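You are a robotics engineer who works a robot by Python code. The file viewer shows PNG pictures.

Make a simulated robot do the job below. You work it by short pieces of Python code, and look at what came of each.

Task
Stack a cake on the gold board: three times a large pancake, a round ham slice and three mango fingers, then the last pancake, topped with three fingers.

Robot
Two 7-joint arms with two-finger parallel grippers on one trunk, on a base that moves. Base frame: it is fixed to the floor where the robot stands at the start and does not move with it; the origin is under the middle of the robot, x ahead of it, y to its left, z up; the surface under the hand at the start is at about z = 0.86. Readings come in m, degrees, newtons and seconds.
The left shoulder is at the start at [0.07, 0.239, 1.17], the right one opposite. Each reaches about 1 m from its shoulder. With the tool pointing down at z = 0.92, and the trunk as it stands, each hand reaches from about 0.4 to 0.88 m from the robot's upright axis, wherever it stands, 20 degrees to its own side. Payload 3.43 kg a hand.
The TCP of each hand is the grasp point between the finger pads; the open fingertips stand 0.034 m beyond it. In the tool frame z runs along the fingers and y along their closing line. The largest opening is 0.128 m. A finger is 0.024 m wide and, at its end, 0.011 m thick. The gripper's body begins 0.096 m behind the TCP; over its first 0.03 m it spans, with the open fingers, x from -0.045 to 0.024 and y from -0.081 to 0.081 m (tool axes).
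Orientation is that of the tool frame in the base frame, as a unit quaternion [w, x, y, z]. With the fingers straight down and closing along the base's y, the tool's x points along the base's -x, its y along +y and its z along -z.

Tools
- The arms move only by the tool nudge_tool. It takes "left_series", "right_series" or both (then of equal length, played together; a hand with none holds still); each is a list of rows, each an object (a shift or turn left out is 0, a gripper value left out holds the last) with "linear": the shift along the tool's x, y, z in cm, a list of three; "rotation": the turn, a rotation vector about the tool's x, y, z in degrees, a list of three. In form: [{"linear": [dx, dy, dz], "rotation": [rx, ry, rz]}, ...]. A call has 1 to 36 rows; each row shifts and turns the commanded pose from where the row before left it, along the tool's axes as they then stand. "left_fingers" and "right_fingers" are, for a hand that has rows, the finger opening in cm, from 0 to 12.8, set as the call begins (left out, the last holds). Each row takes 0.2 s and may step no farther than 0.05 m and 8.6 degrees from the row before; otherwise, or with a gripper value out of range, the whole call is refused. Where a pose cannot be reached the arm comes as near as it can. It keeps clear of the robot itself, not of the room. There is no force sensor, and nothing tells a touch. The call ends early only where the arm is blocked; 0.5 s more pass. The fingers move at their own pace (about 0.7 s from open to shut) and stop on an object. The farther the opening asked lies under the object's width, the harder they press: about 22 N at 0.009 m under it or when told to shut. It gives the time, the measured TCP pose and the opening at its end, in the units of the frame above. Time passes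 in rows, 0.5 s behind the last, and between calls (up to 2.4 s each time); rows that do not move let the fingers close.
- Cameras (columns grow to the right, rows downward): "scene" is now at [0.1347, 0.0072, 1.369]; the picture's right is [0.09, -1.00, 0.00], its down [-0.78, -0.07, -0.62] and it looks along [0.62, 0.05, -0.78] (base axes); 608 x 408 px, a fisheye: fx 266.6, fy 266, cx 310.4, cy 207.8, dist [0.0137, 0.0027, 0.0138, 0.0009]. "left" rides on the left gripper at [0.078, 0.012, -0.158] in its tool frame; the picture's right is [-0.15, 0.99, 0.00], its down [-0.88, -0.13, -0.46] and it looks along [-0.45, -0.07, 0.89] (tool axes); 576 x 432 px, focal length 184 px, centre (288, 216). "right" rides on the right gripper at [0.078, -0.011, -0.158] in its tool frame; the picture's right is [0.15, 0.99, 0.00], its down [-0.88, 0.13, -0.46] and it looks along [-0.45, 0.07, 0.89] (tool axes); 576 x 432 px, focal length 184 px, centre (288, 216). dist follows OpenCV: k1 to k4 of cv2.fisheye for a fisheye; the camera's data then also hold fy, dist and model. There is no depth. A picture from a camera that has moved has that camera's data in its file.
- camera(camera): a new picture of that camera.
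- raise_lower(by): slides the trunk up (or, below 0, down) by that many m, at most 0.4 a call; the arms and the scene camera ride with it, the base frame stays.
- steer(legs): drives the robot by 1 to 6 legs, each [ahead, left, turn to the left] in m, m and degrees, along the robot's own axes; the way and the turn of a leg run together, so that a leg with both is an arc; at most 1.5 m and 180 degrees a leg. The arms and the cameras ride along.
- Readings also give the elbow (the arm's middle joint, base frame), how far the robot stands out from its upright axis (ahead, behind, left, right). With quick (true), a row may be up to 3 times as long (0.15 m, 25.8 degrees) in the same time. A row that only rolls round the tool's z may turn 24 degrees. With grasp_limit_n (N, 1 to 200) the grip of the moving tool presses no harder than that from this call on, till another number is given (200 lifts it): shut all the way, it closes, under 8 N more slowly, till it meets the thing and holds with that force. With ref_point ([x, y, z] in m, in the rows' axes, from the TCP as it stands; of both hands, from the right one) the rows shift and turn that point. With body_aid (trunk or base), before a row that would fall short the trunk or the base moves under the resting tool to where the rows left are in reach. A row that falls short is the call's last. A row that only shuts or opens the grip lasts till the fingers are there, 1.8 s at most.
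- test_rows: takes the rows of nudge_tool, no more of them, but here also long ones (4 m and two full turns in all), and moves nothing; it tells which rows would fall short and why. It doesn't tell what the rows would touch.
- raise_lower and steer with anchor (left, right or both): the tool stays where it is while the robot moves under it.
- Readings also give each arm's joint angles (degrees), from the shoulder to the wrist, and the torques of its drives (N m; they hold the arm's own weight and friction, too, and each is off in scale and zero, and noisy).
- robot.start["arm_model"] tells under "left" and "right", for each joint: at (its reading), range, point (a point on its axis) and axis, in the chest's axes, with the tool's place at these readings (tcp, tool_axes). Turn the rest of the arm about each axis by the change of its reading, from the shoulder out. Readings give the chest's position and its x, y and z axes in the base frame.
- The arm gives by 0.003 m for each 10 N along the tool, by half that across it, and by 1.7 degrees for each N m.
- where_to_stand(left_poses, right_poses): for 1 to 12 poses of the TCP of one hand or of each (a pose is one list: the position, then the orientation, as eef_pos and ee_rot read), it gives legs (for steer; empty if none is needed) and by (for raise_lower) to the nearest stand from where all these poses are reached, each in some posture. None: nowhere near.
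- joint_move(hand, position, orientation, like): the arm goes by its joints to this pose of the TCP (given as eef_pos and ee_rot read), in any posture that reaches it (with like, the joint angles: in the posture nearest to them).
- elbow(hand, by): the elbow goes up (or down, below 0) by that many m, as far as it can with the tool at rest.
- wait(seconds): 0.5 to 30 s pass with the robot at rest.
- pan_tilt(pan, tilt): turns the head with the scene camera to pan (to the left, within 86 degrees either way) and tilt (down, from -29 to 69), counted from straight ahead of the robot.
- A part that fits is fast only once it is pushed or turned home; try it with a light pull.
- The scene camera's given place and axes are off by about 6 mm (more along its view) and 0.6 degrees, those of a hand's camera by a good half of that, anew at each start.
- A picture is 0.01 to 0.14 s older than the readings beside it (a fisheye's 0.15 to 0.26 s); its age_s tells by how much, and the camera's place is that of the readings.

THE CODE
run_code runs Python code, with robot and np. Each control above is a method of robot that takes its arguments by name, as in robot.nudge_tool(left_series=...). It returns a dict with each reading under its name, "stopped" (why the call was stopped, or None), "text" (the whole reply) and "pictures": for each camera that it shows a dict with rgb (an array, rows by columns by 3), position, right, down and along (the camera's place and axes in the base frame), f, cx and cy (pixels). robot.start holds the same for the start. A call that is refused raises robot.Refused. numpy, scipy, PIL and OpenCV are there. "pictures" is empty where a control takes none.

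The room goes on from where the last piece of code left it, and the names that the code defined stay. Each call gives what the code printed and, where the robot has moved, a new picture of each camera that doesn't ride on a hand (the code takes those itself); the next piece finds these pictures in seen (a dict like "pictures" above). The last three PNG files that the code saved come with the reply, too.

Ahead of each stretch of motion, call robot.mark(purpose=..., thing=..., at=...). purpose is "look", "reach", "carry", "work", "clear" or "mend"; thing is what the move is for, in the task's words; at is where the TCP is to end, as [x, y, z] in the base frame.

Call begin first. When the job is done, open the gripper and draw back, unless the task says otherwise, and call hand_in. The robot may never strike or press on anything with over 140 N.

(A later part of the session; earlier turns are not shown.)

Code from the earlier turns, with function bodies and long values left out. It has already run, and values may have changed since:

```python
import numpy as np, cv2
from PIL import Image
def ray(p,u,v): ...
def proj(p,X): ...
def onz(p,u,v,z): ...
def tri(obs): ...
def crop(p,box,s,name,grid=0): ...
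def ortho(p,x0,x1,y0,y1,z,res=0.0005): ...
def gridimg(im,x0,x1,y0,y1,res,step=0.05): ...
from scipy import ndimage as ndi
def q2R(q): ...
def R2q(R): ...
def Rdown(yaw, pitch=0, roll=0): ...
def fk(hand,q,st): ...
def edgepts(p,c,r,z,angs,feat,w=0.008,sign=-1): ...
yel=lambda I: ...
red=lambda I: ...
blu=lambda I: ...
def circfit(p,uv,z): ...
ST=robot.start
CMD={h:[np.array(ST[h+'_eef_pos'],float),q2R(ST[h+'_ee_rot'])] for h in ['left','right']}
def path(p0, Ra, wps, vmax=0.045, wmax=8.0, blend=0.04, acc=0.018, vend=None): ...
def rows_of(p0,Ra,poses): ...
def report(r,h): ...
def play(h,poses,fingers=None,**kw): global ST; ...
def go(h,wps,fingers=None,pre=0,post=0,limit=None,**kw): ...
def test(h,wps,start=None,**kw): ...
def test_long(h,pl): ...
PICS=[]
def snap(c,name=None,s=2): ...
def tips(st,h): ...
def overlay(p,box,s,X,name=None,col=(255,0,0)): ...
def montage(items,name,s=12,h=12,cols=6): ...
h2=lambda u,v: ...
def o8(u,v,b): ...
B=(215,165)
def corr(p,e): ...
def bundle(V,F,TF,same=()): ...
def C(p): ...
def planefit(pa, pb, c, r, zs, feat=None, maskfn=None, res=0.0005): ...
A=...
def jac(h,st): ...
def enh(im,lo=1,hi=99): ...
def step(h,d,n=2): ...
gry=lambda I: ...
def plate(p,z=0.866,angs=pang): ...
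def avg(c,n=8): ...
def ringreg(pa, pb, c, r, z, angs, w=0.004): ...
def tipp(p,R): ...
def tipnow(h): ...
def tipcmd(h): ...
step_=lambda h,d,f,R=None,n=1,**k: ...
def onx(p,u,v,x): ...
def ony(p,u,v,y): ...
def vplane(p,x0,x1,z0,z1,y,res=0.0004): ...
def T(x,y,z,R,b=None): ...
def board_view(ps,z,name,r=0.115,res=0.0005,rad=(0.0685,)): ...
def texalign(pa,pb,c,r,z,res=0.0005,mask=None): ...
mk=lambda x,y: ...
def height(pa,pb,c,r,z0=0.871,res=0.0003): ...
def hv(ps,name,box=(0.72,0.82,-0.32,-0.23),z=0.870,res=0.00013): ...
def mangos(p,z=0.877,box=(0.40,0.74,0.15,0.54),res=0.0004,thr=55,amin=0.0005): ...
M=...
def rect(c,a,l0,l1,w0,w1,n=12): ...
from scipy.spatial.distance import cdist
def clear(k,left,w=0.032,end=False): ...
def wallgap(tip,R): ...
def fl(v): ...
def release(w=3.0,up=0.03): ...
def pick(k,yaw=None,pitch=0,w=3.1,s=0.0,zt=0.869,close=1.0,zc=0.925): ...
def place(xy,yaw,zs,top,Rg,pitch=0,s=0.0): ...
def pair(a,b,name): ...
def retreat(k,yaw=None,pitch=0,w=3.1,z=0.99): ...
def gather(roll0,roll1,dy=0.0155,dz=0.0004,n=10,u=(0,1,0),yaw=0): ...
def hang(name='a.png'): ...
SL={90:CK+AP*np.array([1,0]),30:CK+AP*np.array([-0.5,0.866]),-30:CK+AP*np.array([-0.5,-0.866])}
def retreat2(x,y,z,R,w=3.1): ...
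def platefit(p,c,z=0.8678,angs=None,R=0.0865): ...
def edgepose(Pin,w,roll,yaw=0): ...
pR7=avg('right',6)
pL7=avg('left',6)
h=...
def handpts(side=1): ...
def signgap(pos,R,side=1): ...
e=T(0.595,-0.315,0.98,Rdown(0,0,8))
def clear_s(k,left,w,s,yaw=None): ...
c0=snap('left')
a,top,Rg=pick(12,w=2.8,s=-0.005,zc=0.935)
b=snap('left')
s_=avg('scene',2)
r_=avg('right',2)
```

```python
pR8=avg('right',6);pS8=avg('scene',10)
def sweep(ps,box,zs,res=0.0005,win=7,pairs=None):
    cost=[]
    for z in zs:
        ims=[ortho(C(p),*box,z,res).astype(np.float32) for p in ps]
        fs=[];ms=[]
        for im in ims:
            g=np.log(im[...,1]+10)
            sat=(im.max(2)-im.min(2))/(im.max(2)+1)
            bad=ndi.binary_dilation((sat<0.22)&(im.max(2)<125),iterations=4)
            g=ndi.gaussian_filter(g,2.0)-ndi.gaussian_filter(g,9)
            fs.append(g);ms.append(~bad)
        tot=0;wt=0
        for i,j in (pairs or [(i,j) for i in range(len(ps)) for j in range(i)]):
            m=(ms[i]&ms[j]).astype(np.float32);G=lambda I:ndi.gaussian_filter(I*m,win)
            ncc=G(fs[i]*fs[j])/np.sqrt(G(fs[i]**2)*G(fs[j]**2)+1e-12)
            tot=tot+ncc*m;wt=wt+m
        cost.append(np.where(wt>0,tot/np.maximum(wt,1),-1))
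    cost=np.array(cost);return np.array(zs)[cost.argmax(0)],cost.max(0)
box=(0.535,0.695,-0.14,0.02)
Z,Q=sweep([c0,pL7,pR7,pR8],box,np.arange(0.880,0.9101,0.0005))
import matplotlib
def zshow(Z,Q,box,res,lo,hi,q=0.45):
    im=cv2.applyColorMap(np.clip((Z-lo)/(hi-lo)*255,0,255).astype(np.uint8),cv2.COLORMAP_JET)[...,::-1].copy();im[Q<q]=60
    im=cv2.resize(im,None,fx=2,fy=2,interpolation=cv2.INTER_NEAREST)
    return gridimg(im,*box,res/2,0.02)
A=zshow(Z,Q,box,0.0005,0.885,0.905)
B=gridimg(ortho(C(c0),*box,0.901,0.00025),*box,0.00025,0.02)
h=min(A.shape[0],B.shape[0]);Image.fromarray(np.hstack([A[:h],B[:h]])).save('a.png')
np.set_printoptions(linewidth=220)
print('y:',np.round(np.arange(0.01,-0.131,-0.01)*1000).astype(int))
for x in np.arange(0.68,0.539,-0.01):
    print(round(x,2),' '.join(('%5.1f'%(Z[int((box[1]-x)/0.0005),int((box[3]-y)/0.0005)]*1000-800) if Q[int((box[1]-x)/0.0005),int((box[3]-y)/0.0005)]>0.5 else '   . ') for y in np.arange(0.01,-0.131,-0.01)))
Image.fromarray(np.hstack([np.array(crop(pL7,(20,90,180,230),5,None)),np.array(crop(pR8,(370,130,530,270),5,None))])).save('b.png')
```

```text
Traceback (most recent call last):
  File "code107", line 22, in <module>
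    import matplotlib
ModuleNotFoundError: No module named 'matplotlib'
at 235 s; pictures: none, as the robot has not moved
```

```python
def zshow(Z,Q,box,res,lo,hi,q=0.45):
    im=cv2.applyColorMap(np.clip((Z-lo)/(hi-lo)*255,0,255).astype(np.uint8),cv2.COLORMAP_JET)[...,::-1].copy();im[Q<q]=60
    im=cv2.resize(im,None,fx=2,fy=2,interpolation=cv2.INTER_NEAREST)
    return gridimg(im,*box,res/2,0.02)
def ztab(Z,Q,box,q=0.5):
    ys=np.arange(0.01,-0.131,-0.01)
    print('y:  ',' '.join('%5d'%round(y*1000) for y in ys))
    for x in np.arange(0.68,0.539,-0.01):
        i=int((box[1]-x)/0.0005)
        print('%.2f'%x,' '.join(('%5.1f'%(Z[i,int((box[3]-y)/0.0005)]*1000-800) if Q[i,int((box[3]-y)/0.0005)]>q else '   . ') for y in ys))
A=zshow(Z,Q,box,0.0005,0.885,0.905)
B=gridimg(ortho(C(c0),*box,0.901,0.00025),*box,0.00025,0.02)
h=min(A.shape[0],B.shape[0]);Image.fromarray(np.hstack([A[:h],B[:h]])).save('a.png')
ztab(Z,Q,box)
Image.fromarray(np.hstack([np.array(crop(pL7,(20,90,180,230),5,None)),np.array(crop(pR8,(370,130,530,270),5,None))])).save('b.png')
```

```text
y:      10     0   -10   -20   -30   -40   -50   -60   -70   -80   -90  -100  -110  -120  -130
0.68    .   91.0    .     .     .   99.5 105.0  81.5  90.5  93.0  94.5    .     .     .     . 
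0.67    .   95.5    .     .     .  103.5  98.5  98.5    .   95.0  97.5    .   96.5    .     . 
0.66    .     .  110.0    .     .  107.0    .  100.5    .   82.0  99.5 100.0  99.0  94.0    . 
0.65    .     .     .     .     .     .  110.0 101.5 103.5 103.0 103.0 102.0 100.5  90.0    . 
0.64    .     .     .     .  103.5    .  102.5    .  103.5 103.5 102.5 102.5    .     .   91.0
0.63 104.0    .     .     .     .  103.0 102.5 102.5 102.5  85.0 103.5 103.0    .   95.0    . 
0.62    .     .     .     .  103.5 103.0 102.0 102.0    .  102.5 102.5 103.5    .   90.5    . 
0.61    .     .     .     .     .     .  102.5 102.0 101.5 102.0 103.0 103.0 104.0  91.0  81.0
0.60    .     .   99.0    .     .     .  103.0 101.5 101.5 102.5 103.0    .     .     .     . 
0.59    .     .   88.0    .     .     .  103.0 102.0 102.0 102.5 102.5    .     .     .     . 
0.58    .     .   88.5    .     .   99.0 103.5 103.0 102.0 102.5 100.5 105.5    .     .  102.5
0.57 108.5 108.0    .     .     .  103.0 102.5 102.5 102.0 102.0 101.0 108.0  93.0    .   83.0
0.56  88.0 110.0    .     .   98.0 100.5 102.0 101.5 101.5 101.0  96.5  94.5  94.5    .     . 
0.55    .     .     .     .     .  101.0 101.0  89.5  98.5  97.5 106.5 101.0    .   89.5    . 
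0.54  98.5    .     .     .     .     .     .     .   99.0 106.0 108.5  86.5  80.0    .     .
at 235 s; pictures: a.png, b.png
```

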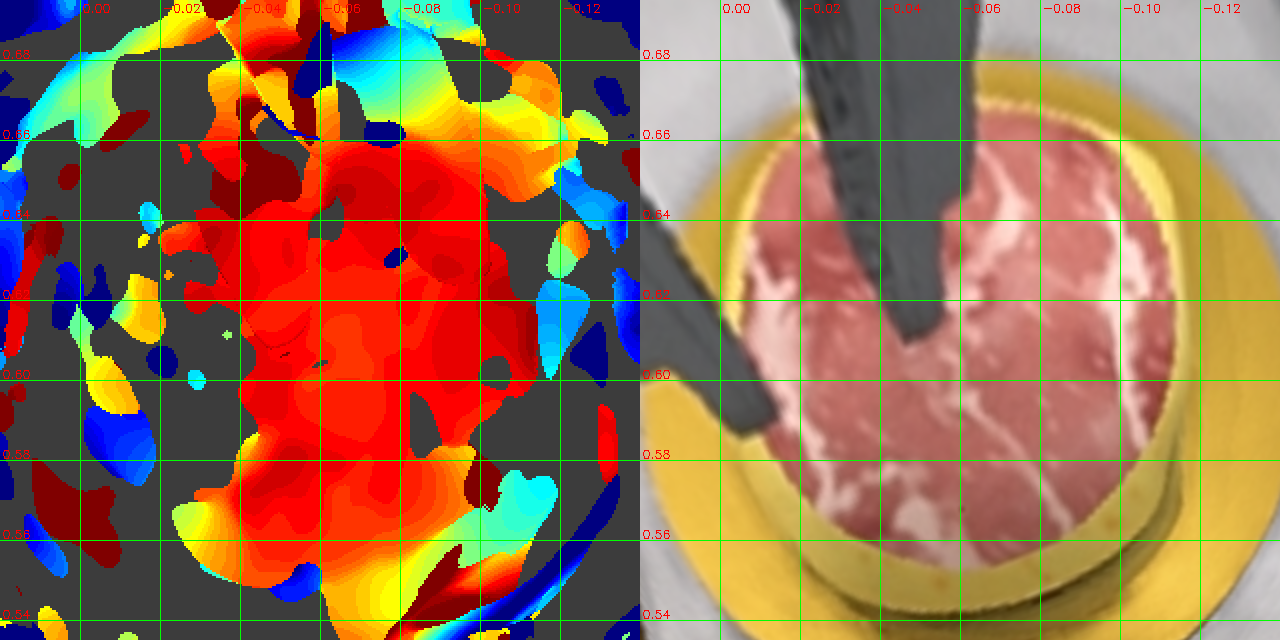

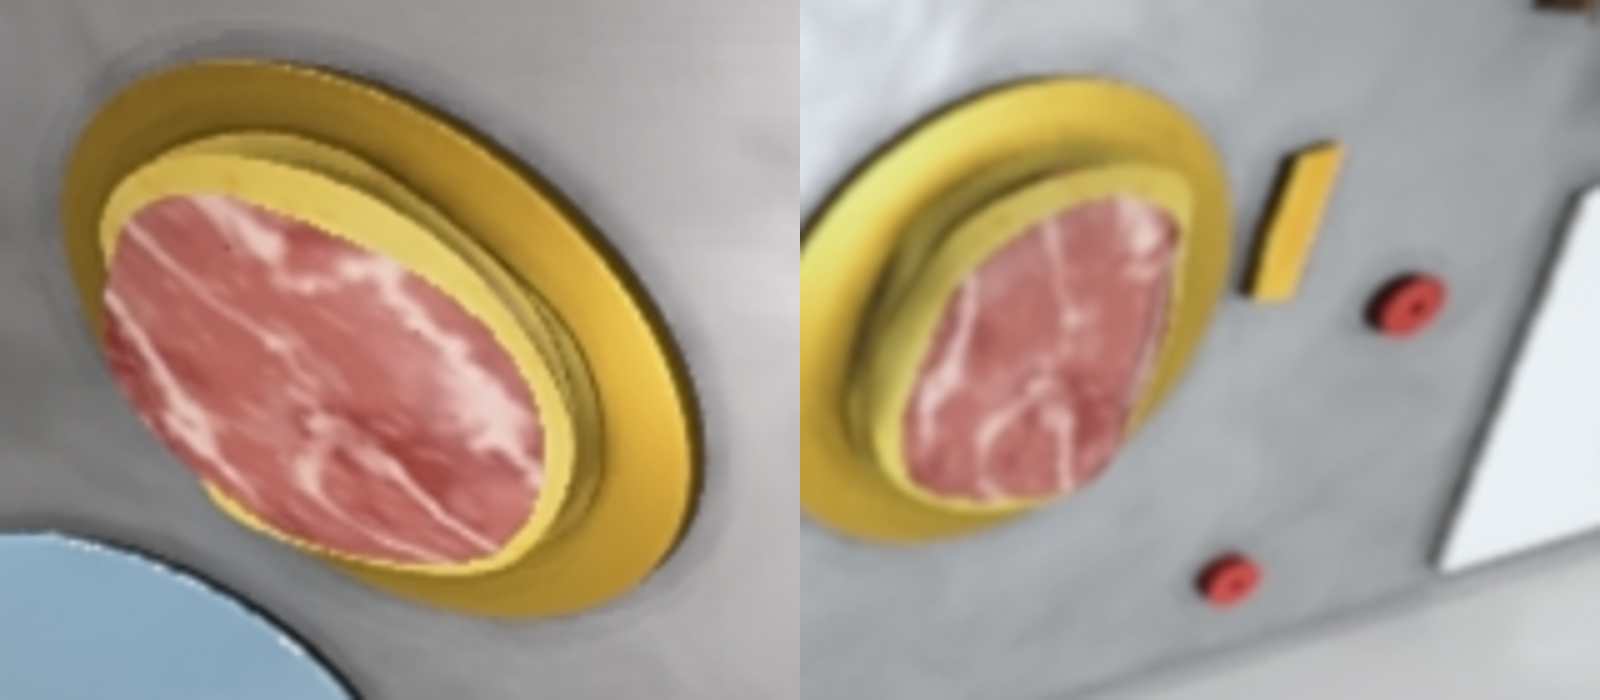

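```python
print([(i,p['cam'],p['st'].get('time_s')) for i,p in enumerate(PICS)][50:])
Z2,Q2=sweep([c0,pL7,pS8],box,np.arange(0.880,0.9101,0.0005),win=7,pairs=[(0,1)])
ztab(Z2,Q2,box)
Z3,Q3=sweep([c0,pL7,pR7],box,np.arange(0.880,0.9101,0.0005),win=7,pairs=[(0,2)])
ztab(Z3,Q3,box)
board_view([PICS[55],PICS[59],PICS[62]],0.897,'a.png',rad=(0.06,))
```

```text
[(50, 'right', 113.4), (51, 'scene', 113.4), (52, 'right', 131.5), (53, 'scene', 131.5), (54, 'left', 138.9), (55, 'left', 144.0), (56, 'left', 149.0), (57, 'left', 153.8), (58, 'left', 159.2), (59, 'left', 164.2), (60, 'right', 181.6), (61, 'scene', 181.6), (62, 'left', 181.6), (63, 'left', 224.2), (64, 'left', 225.4), (65, 'left', 228.7), (66, 'left', 230.2), (67, 'left', 234.0), (68, 'left', 235.0)]
y:      10     0   -10   -20   -30   -40   -50   -60   -70   -80   -90  -100  -110  -120  -130
0.68    .     .   82.5    .     .     .     .     .   87.0  88.0  82.0 107.5 102.5  96.5 108.0
0.67  95.5  97.0    .     .     .     .     .     .     .   93.0 100.0 110.0 107.0    .     . 
0.66  96.5  96.0  97.5  83.5    .     .     .     .   84.0 102.5 104.0 103.0 103.5 108.5    . 
0.65    .  110.0  97.0    .     .     .     .   84.0 104.5 104.0 103.0 103.0 102.0  89.5    . 
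0.64    .   91.0  96.0 102.0    .     .     .     .  103.0 103.5 103.0 103.5  90.0  92.0  91.0
0.63    .   91.0  97.5  99.5  83.5    .     .  102.0 102.0 102.5 102.5 103.0 106.0  95.5 109.0
0.62    .   80.0  93.0 107.0  82.5    .     .  102.0 102.0 103.5 103.0 103.5 104.5  90.0    . 
0.61    .     .   93.0  98.5  99.5    .     .  102.5 102.0 103.5 103.5 103.5 104.5  90.5  82.5
0.60 100.5    .     .   95.0  93.5    .  103.0 103.0 103.5 103.5 103.5 103.5 104.0    .   84.0
0.59  98.0  88.5  89.0  96.0  97.5 105.0 103.5 103.5 105.0 103.5 103.0 103.0 103.5    .   85.5
0.58    .   87.0  90.5  95.0  97.5  99.5 103.0 103.5 104.0 104.0 101.5  97.5  94.5  82.5    . 
0.57 108.0 105.5  86.0  93.5  98.0 102.5 103.5 103.0 103.5 103.5 101.5  99.5  93.5  81.0    . 
0.56 103.0    .     .   88.0 102.5 103.0 104.0 103.0 102.0 100.0  96.5  94.5  94.0    .     . 
0.55 104.5 106.5    .   91.0  93.5 106.0 102.5 101.0  97.5  96.0  96.0  95.5    .  109.0    . 
0.54 107.0 109.0  86.0    .     .     .  107.5 102.0  98.5  97.5  96.0 100.0  98.5    .   88.0
y:      10     0   -10   -20   -30   -40   -50   -60   -70   -80   -90  -100  -110  -120  -130
0.68 101.0  90.5 100.0    .     .     .     .     .     .     .     .  104.5    .     .     . 
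0.67 104.0  98.0 105.5 109.5    .     .     .     .     .     .     .   93.5  94.0    .     . 
0.66  98.5  89.5 110.0  80.0    .     .     .     .     .     .     .   96.5  95.0  93.5    . 
0.65    .   87.5  89.0    .     .     .     .     .  102.0    .     .   93.5  95.5  93.0    . 
0.64 110.0  88.5  89.0  95.0    .     .     .   95.0  96.5    .     .   95.0  96.0  94.0  92.0
0.63    .   86.0  90.0  94.5  98.5    .     .   93.5  95.0  96.5    .   96.5  96.5  94.0  96.5
0.62    .   81.0  87.5  92.0  95.5    .     .   96.0  95.5  96.5  98.0  96.5  96.5  95.0  94.5
0.61    .     .   85.0  90.0  94.5  95.0  96.0  96.0  96.5  96.0  97.0  96.0  96.5  95.5    . 
0.60    .     .   85.5  87.0  91.5  96.5  97.5  96.0  95.0  96.0  97.5  95.5  94.5    .     . 
0.59 109.5  81.5  84.5  88.0  91.0  96.5  98.0  97.5  96.5  96.0  97.5  95.0  94.0    .     . 
0.58 109.0  80.0  84.0  87.0  91.0  98.0  98.5  97.5  97.0  96.5  95.0  85.0  81.0    .     . 
0.57    .  110.0  81.0  88.0  92.5  95.5  96.0  95.0  97.5  96.5  95.0  89.5  80.0    .   80.0
0.56  88.5 110.0 110.0    .   94.0  96.0  97.0  95.0  96.0  98.0  96.0  80.0    .   80.0    . 
0.55    .  108.5 110.0  83.5    .     .     .   91.5  95.0 100.5 109.5 110.0  80.0 100.5    . 
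0.54  94.0    .     .     .     .     .     .   91.5  96.5 103.5 110.0  80.0 109.0    .     .
at 235 s; pictures: a.png
```

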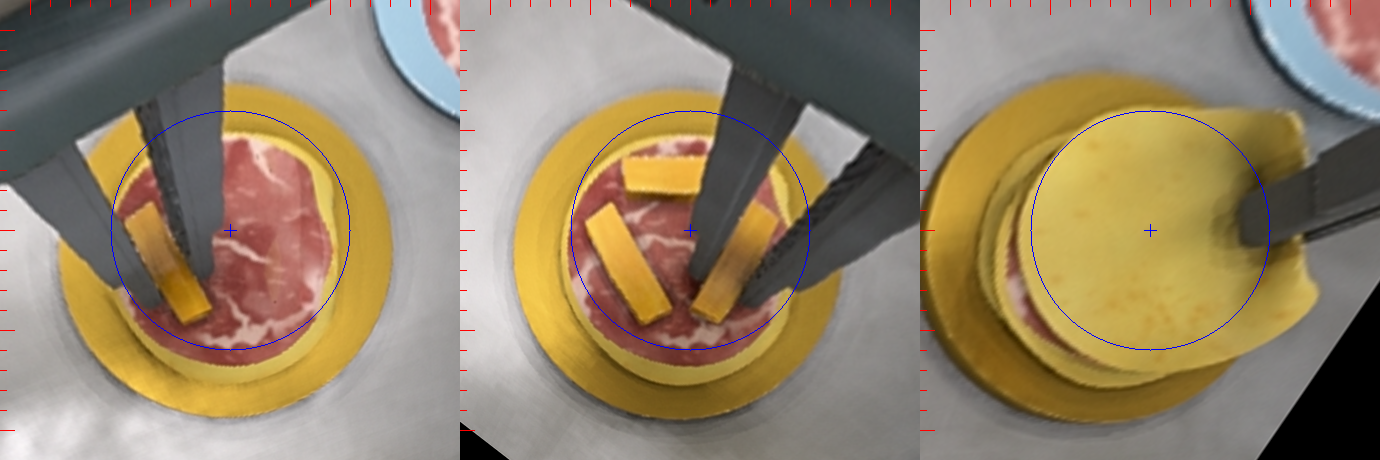

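```python
mm=mangos(PICS[68]);print(np.round(mm,4),tipnow('left'))
k=np.argmin(np.linalg.norm(mm[:,:2]-tipnow('left')[:2],axis=1));u=np.array([np.cos(np.radians(112)),np.sin(np.radians(112))])
s12=float((tipnow('left')[:2]-mm[k,:2])@u);print('s',s12)
S3=[(0.644,-0.065),(0.6095,-0.066),(0.575,-0.064)]
for q in S3: R=Rdown(90);print(signgap(tipp((*q,0.904),R),R),signgap(tipp((*q,0.954),R),R))
b=place(S3[0],90,0.904,top+[0,0,0.012],Rg,s=float(np.clip(s12,-0.008,-0.003)))
r_=avg('right',2);s_=avg('scene',2)
pair(a,b,'a.png');board_view([b,s_,r_],0.906,'b.png',rad=(0.06,))
```

```text
[[  0.6297   0.3244  91.0328   0.059    0.0221]
 [  0.6014   0.4275  21.8268   0.062    0.0185]
 [  0.565    0.4495  14.3177   0.0601   0.0197]
 [  0.5121   0.4175 130.289    0.0393   0.0183]
 [  0.4644   0.4052 111.987    0.06     0.0173]] [0.4674 0.4009 0.8704]
s -0.0050807327097522155
115 129
85 99
55 69
left t 239.3 stop None pos [ 0.6421 -0.0712  0.9391] err mm [-1.9 -1.1  1.1] rot err [ 0.16 -0.16  0.32] grip 0.0184
   q [92.1, 4.4, -91.8, 75.9, -88.0, 88.8, -18.2] tau [32.2, -0.95, 7.66, -0.63, -0.18, -0.23, -0.24] elbow [0.5003, 0.2411, 1.1834] chest [0.0053, -0.0018, 1.1678]
tip [ 0.6422 -0.0711  0.9051]
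at 239 s; pictures: scene, a.png, b.png
```

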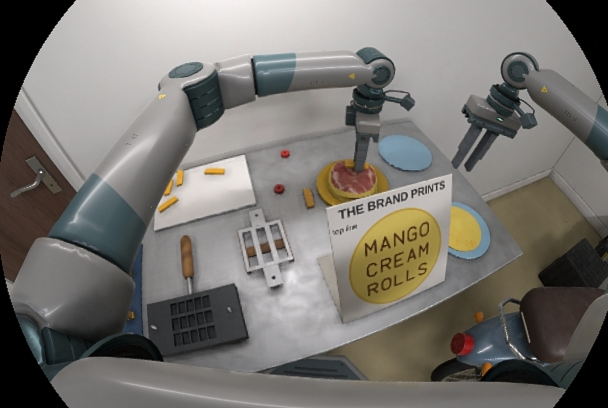

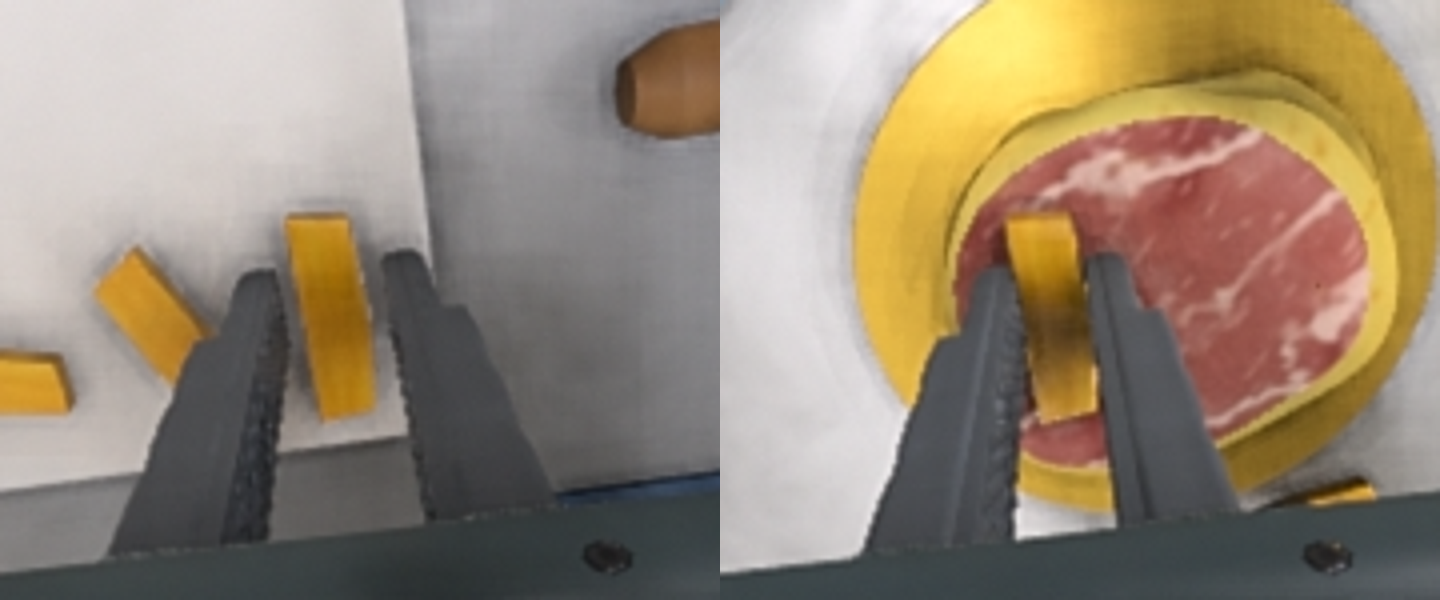

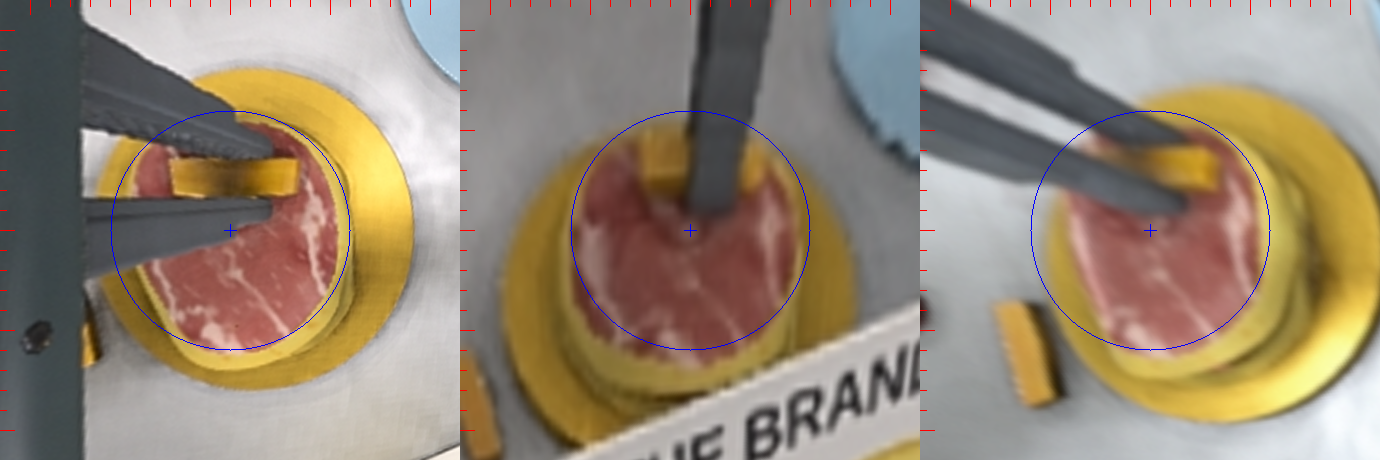

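```python
release(2.9)
c1=avg('left',3);r_=avg('right',3);s_=avg('scene',6)
board_view([c1,s_,r_],0.912,'b.png',rad=(0.06,))
bx=(0.49,0.63,0.02,0.12)
for nm,p in (('c0',c0),('r',r_),('r8',pR8),('s',s_),('68',PICS[68])):
    for z in (0.8695,):
        print(nm,np.round(mangos(p,z,box=(0.49,0.63,0.025,0.11),thr=45),4))
hv([c0,pR8,pS8],'a.png',box=(0.49,0.64,0.0,0.13),z=0.8695,res=0.0003)
```

```text
left t 241.1 stop None pos [ 0.643  -0.071   0.9686] err mm [-1.  -0.9  0.6] rot err [ 0.16 -0.16  0.32] grip 0.0295
   q [94.3, 4.3, -90.4, 75.6, -86.3, 90.8, -18.4] tau [33.04, -0.05, 8.37, -0.39, 0.03, 0.19, -0.19] elbow [0.4974, 0.2415, 1.1988] chest [0.0052, -0.0017, 1.1678]
c0 [[ 0.5603  0.051  16.7913  0.0596  0.0195]]
r [[ 0.6031  0.0314  4.6265  0.0573  0.0129]
 [ 0.5598  0.0506 17.7314  0.0576  0.0209]]
r8 [[ 0.604   0.0317  5.0918  0.0564  0.0138]
 [ 0.5621  0.0523 18.2192  0.0592  0.022 ]]
s [[ 0.5588  0.0516 16.2965  0.0569  0.0162]]
68 []
at 241 s; pictures: scene, b.png, a.png
```

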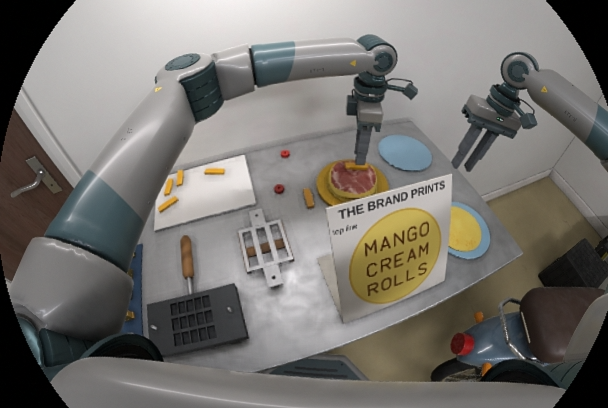

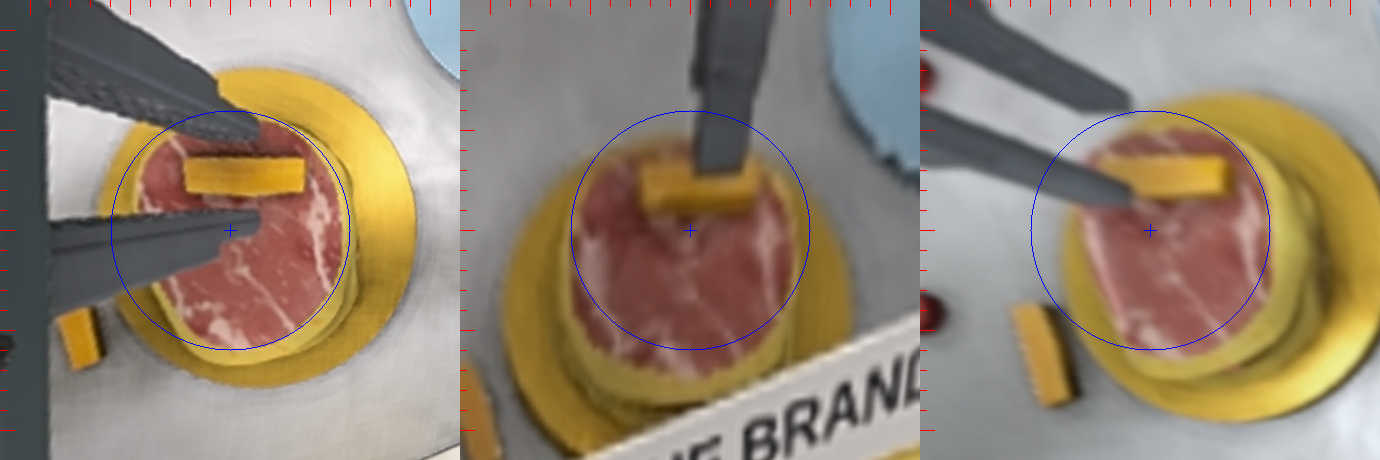

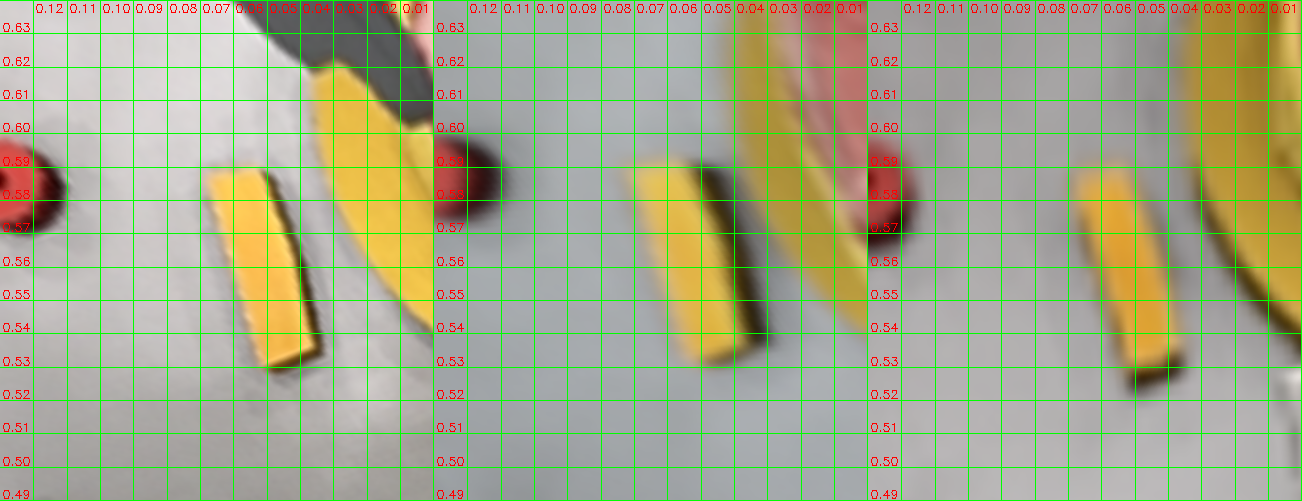

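```python
M[2]=(0.5597,0.0532,16.5)
R=Rdown(16.5);print('sign',signgap(tipp((0.56,0.053,0.8615),R),R),signgap(tipp((0.56,0.053,0.935),R),R))
def pick(k,yaw=None,pitch=0,w=3.1,s=0.0,zt=0.869,close=1.0,zc=0.925,purpose='reach',shut=True):
    x,y,a=M[k];yaw=a if yaw is None else yaw;R=Rdown(yaw,pitch)
    u=np.array([np.cos(np.radians(yaw)),np.sin(np.radians(yaw)),0])
    g=np.array([x,y,zt+0.012*np.sin(np.radians(pitch))])+u*s
    ax=R.apply([0,0,1]);top=g-ax*(zc-g[2])/-ax[2]
    robot.mark(purpose=purpose,thing='mango finger',at=fl(tipp(g,R)))
    ps=path(*CMD['left'],[(tipp(top,R),R,0.035),(tipp(g,R),R)],vend=0.004)
    r=play('left',ps,w,grasp_limit_n=10)
    pic=snap('left')
    if r['stopped']: raise RuntimeError('stopped')
    err=tipnow('left')-g
    if abs(err[2])>0.0035: print('z error',err); return pic,top,R
    if shut: r=go('left',[],fingers=close,pre=1,limit=10)
    return pic,top,R
a,top,Rg=pick(2,w=2.6,zt=0.8615,zc=0.937,purpose='mend')
b=snap('left')
pair(a,b,'a.png'); print(ST['left_grip_width'])
```

```text
sign 77 98
left t 244.5 stop None pos [0.5591 0.053  0.8959] err mm [-0.6 -0.2  0.4] rot err [-0.08 -0.24  0.05] grip 0.0264
   q [87.7, 23.8, -92.3, 105.9, -93.4, 87.3, -81.4] tau [28.86, -0.4, 8.53, 1.24, -0.2, 0.08, -0.17] elbow [0.4761, 0.3802, 1.1502] chest [0.0063, -0.0018, 1.1687]
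left t 245.3 stop None pos [0.5576 0.0525 0.8955] err mm [-2.1 -0.7 -0. ] rot err [ 0.02 -0.11  0.05] grip 0.0183
   q [87.7, 23.8, -92.3, 105.6, -93.3, 87.4, -81.5] tau [29.32, -1.21, 9.08, 1.07, 0.04, 0.06, 0.07] elbow [0.4737, 0.3814, 1.1511] chest [0.0063, -0.0017, 1.1687]
0.0183
at 245 s; pictures: scene, a.png
```

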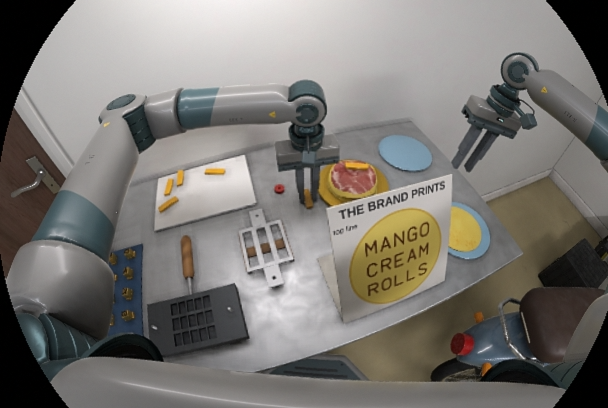

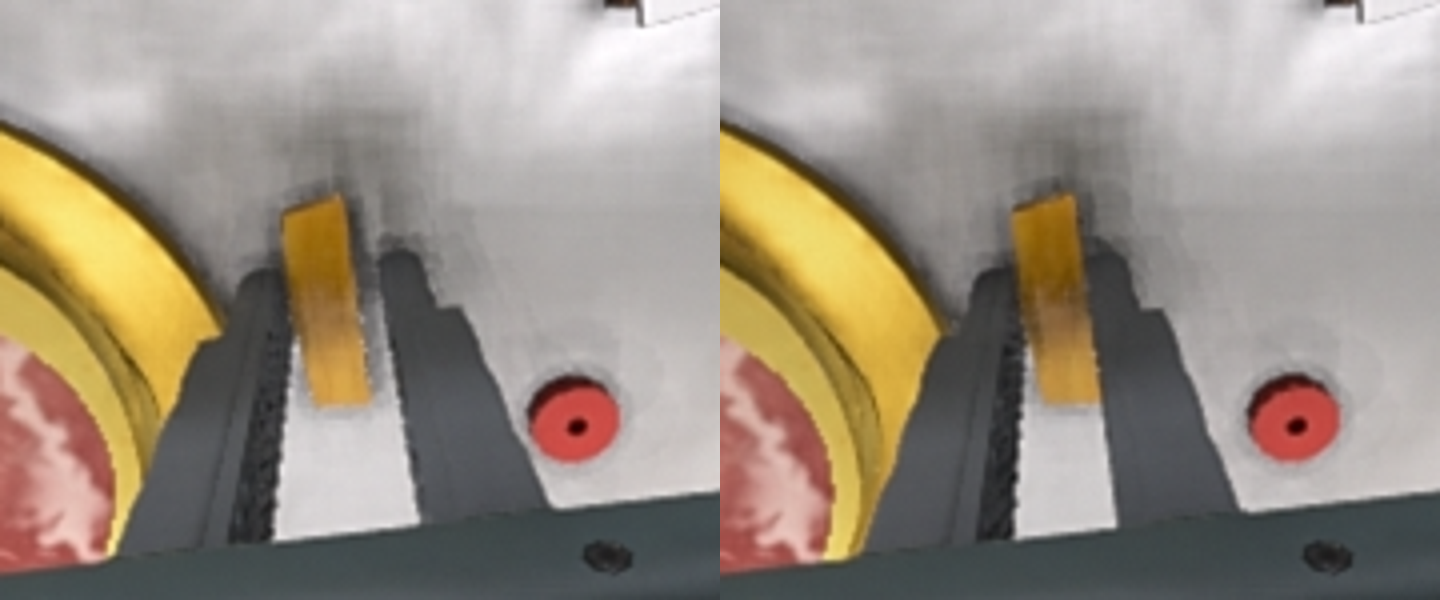

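```python
b=place((0.6095,-0.066),90,0.9032,top+[0,0,0.012],Rg)
r_=avg('right',2);s_=avg('scene',2)
pair(a,b,'a.png');board_view([b,s_,r_],0.912,'b.png',rad=(0.06,))
```

```text
left t 249.2 stop None pos [ 0.6099 -0.0664  0.9384] err mm [ 0.4 -0.4  1.2] rot err [-0.   -0.32  0.32] grip 0.0183
   q [92.5, 6.7, -92.3, 84.4, -87.8, 88.0, -12.2] tau [30.95, -0.14, 8.03, -0.15, -0.33, 0.03, -0.13] elbow [0.4964, 0.257, 1.188] chest [0.0049, -0.0025, 1.1676]
tip [ 0.6101 -0.0664  0.9044]
at 249 s; pictures: scene, a.png, b.png
```

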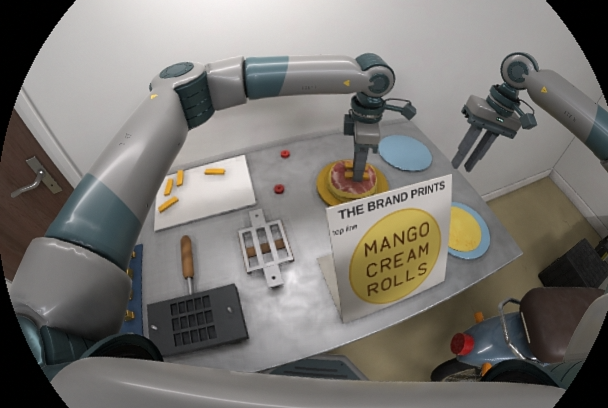

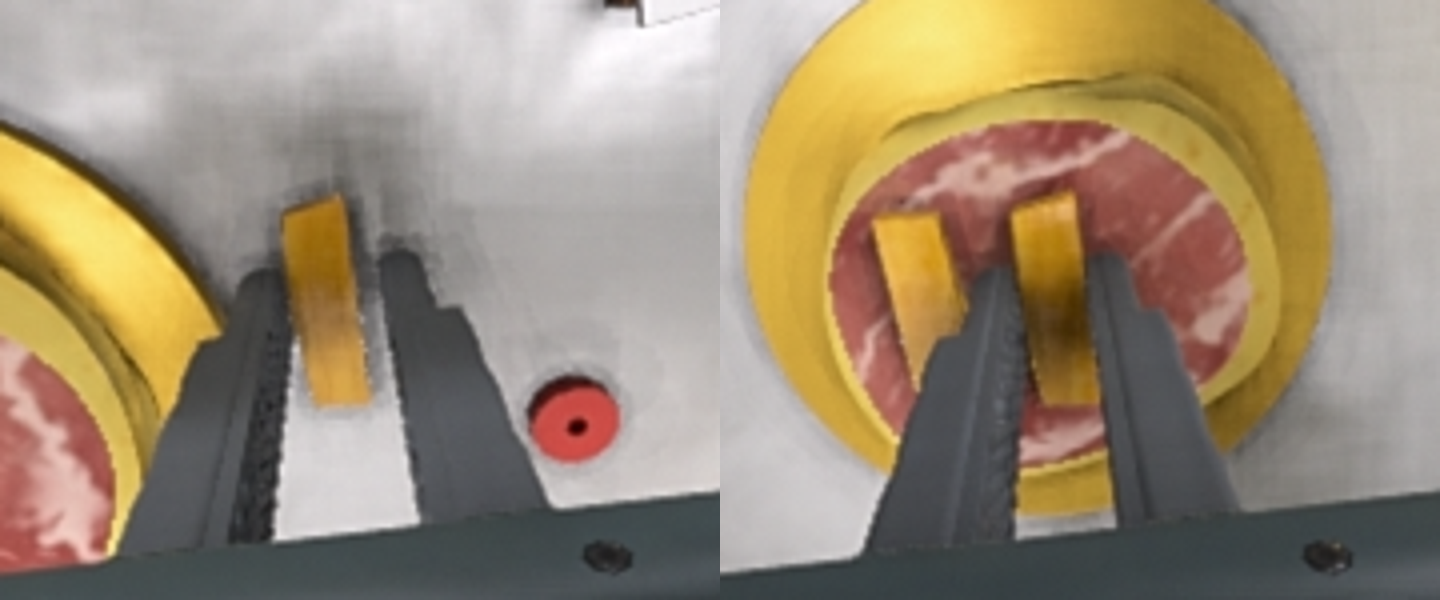

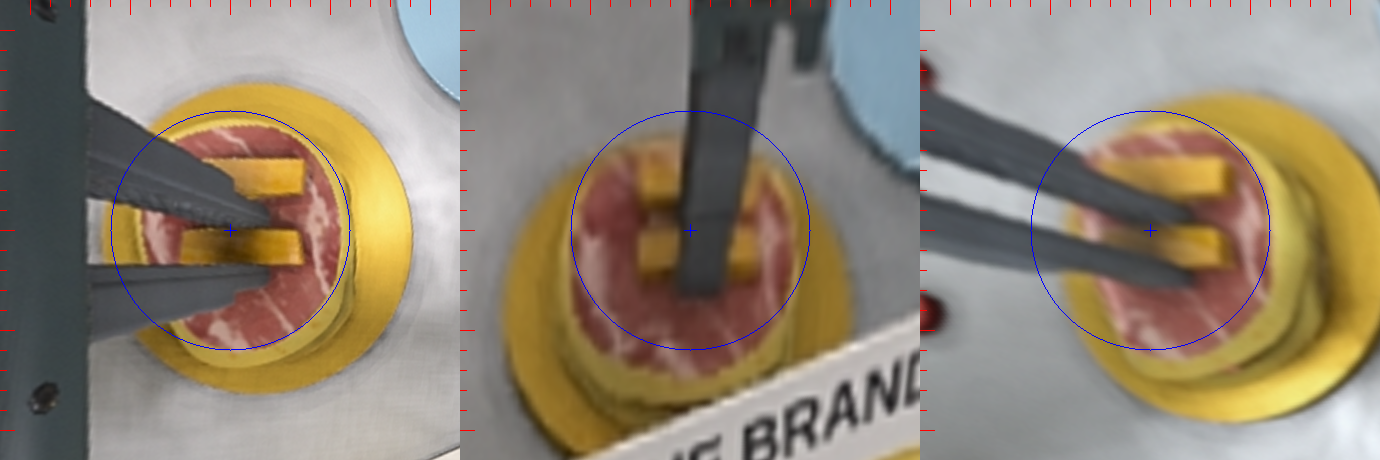

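```python
release(2.4)
c2=avg('left',3);r_=avg('right',3);s_=avg('scene',4)
board_view([c2,s_,r_],0.912,'b.png',rad=(0.06,))
Z4,Q4=sweep([c2,pL7,c0],box,np.arange(0.880,0.9101,0.0005),win=7,pairs=[(0,1)])
ztab(Z4,Q4,box)
print(np.round(mangos(s_),4))
```

```text
left t 251.4 stop None pos [ 0.6094 -0.0663  0.9676] err mm [-0.1 -0.3  0.4] rot err [ 0.16 -0.16  0.16] grip 0.0239
   q [94.6, 6.6, -90.9, 83.9, -85.7, 90.1, -12.6] tau [32.35, -1.19, 8.95, -0.94, -0.02, 0.01, -0.08] elbow [0.4989, 0.2549, 1.2036] chest [0.0049, -0.0025, 1.1676]
y:      10     0   -10   -20   -30   -40   -50   -60   -70   -80   -90  -100  -110  -120  -130
0.68    .     .   80.0    .   93.5  90.5  96.5  94.0  93.0  92.0 109.5 106.0 102.5    .  109.0
0.67    .     .     .     .   95.0  93.0  98.0  98.0    .   94.5  97.5 110.0  90.5  99.5  81.0
0.66    .     .     .     .     .     .   91.0    .     .     .   98.5  86.5    .   99.5 103.0
0.65    .     .     .     .     .     .   93.0    .     .     .   89.5  93.5 101.0    .  110.0
0.64    .     .     .     .     .     .     .     .  107.5    .     .  101.5  92.5  84.0 103.5
0.63 107.5  90.5  80.0    .     .     .     .     .   85.5    .  101.5 101.5 103.0  96.5 109.0
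0.62 107.0    .   92.5  98.5    .     .   82.0  87.0  85.5    .     .  102.0 102.5    .   82.5
0.61  94.0  87.5  90.0  97.0  97.5    .   86.5    .     .   80.0 110.0 101.5 102.5  91.5  82.5
0.60  97.5 110.0    .   93.0  96.5 110.0    .     .     .     .   80.0 101.5 102.0  92.5  83.5
0.59    .     .     .     .     .     .     .     .  101.5    .     .  100.5 101.5  93.5  84.0
0.58    .     .     .     .     .     .     .     .  102.0 102.0 101.5  95.5  80.0  92.0    . 
0.57    .     .     .     .     .     .  102.0 102.0 101.5 101.5  82.5  97.5  92.0  85.5    . 
0.56    .     .     .   88.0  98.5 100.5 102.0 101.5 101.5  99.0  96.0  92.5  92.0  86.0    . 
0.55    .     .   81.5  81.5  92.0  95.0 100.5 101.0 101.0  92.0  91.5  93.0    .     .     . 
0.54 110.0  93.0    .   81.5  82.5  82.0  81.0  80.0 101.5  91.0  85.5    .     .   91.5 101.0
[[  0.6312   0.3246  89.3518   0.0592   0.0243]
 [  0.6027   0.4284  23.2774   0.0634   0.0202]
 [  0.5656   0.4501  16.5492   0.0619   0.0216]
 [  0.5049   0.4239 -40.1234   0.0575   0.0243]]
at 251 s; pictures: scene, b.png
```

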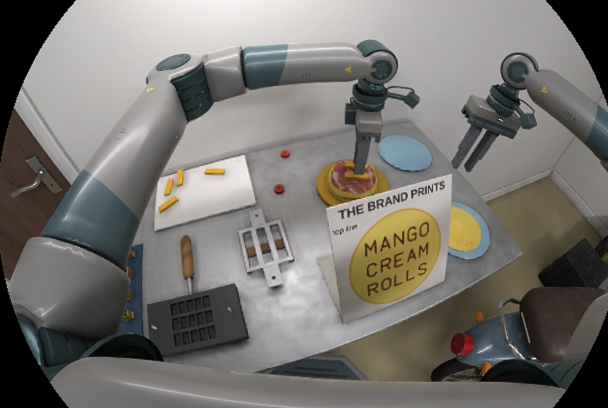

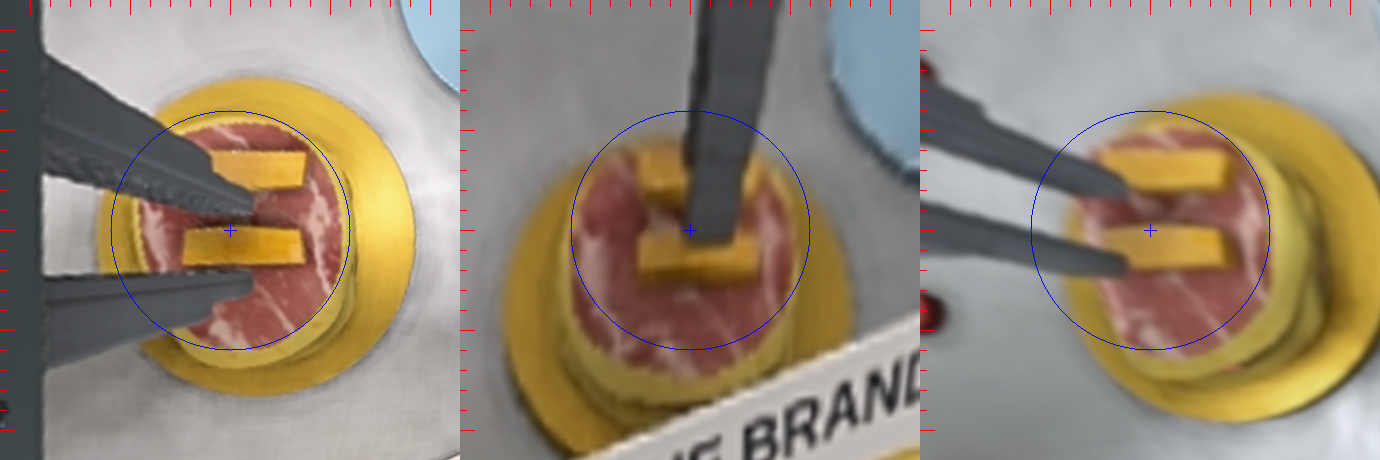

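```python
print(clear_s(11,[4,9,10],0.031,0,139))
a,top,Rg=pick(11,yaw=139,w=3.1,zc=0.94)
b0=snap('left')
g=ST['left_grip_width'];print(g)
mm=mangos(b0);print(np.round(mm,4),tipnow('left'))
pair(a,b0,'a.png')
```

```text
(10, 7.9)
left t 255.7 stop None pos [0.5056 0.4258 0.904 ] err mm [-0.9  1.3  1. ] rot err [-0.25 -0.03  0.04] grip 0.0311
   q [90.2, 71.5, -95.1, 115.5, -92.2, 85.1, 3.2] tau [17.48, 0.06, 7.87, 1.32, -0.04, 0.03, -0.09] elbow [0.2375, 0.634, 1.172] chest [0.0043, 0.0002, 1.1713]
left t 257.0 stop None pos [0.5055 0.4247 0.904 ] err mm [-1.   0.2  1. ] rot err [-0.21  0.08  0.04] grip 0.0182
   q [90.1, 71.3, -95.1, 115.3, -92.0, 85.2, 3.1] tau [17.51, -0.93, 9.1, 0.36, 0.0, -0.01, -0.28] elbow [0.2353, 0.6368, 1.1686] chest [0.0043, 0.0002, 1.1713]
0.0182
[[  0.6035   0.4261  21.4702   0.0597   0.0186]
 [  0.5673   0.4483  13.8029   0.0584   0.0193]
 [  0.5051   0.4217 -41.5239   0.0599   0.0171]] [0.5055 0.4246 0.87  ]
at 257 s; pictures: scene, a.png
```

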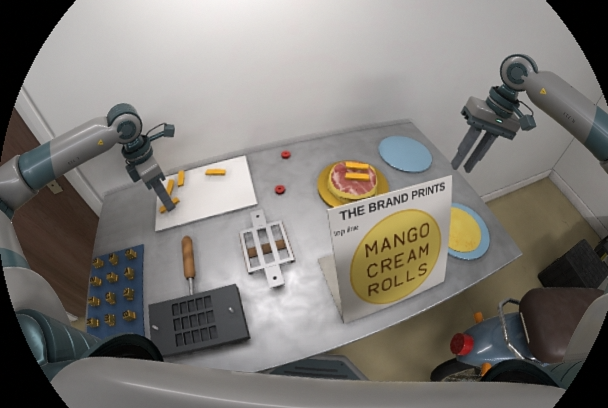

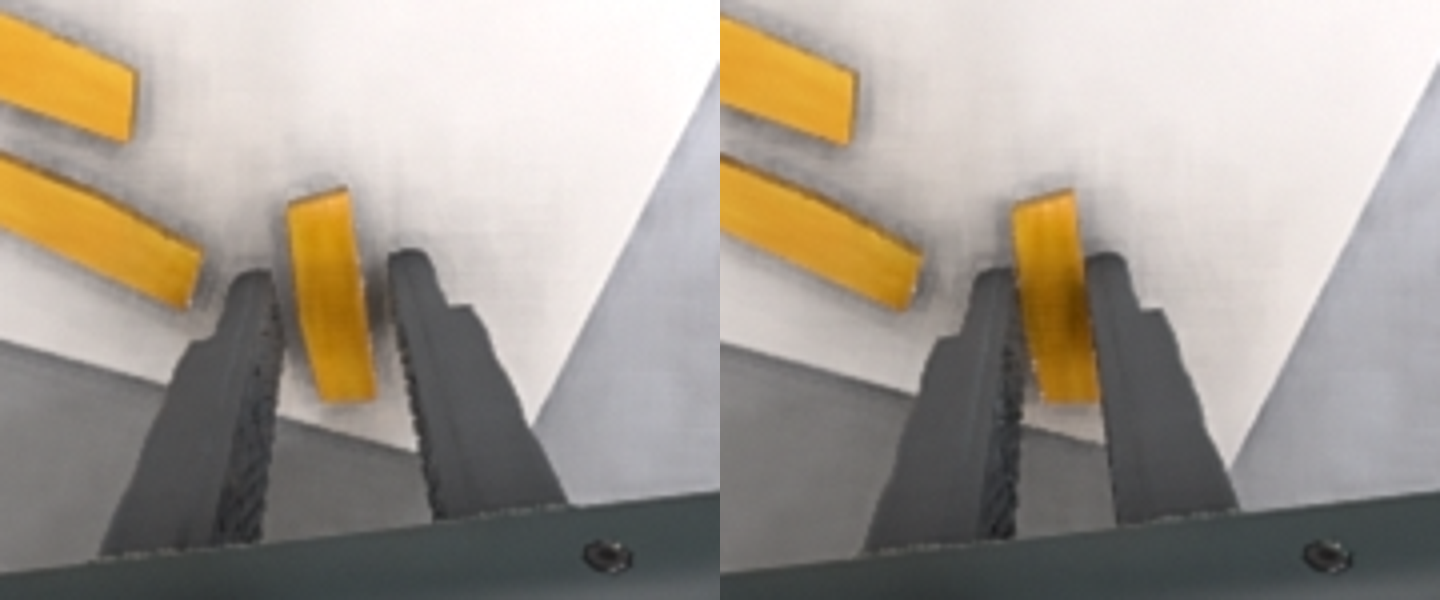

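```python
b=place((0.5725,-0.0625),90,0.904,top+[0,0,0.012],Rg,s=0.001)
r_=avg('right',2);s_=avg('scene',2)
pair(a,b,'a.png');board_view([b,s_,r_],0.912,'b.png',rad=(0.06,))
```

```text
left t 261.7 stop None pos [ 0.5715 -0.0648  0.9386] err mm [-1.  -3.3  0.6] rot err [ 0.08 -0.08  0.16] grip 0.0182
   q [93.5, 8.3, -92.9, 92.2, -86.9, 87.6, -6.2] tau [29.93, 0.3, 8.37, -0.51, -0.07, 0.05, -0.15] elbow [0.4995, 0.2704, 1.1901] chest [0.0047, -0.0024, 1.166]
tip [ 0.5715 -0.0648  0.9046]
at 262 s; pictures: scene, a.png, b.png
```

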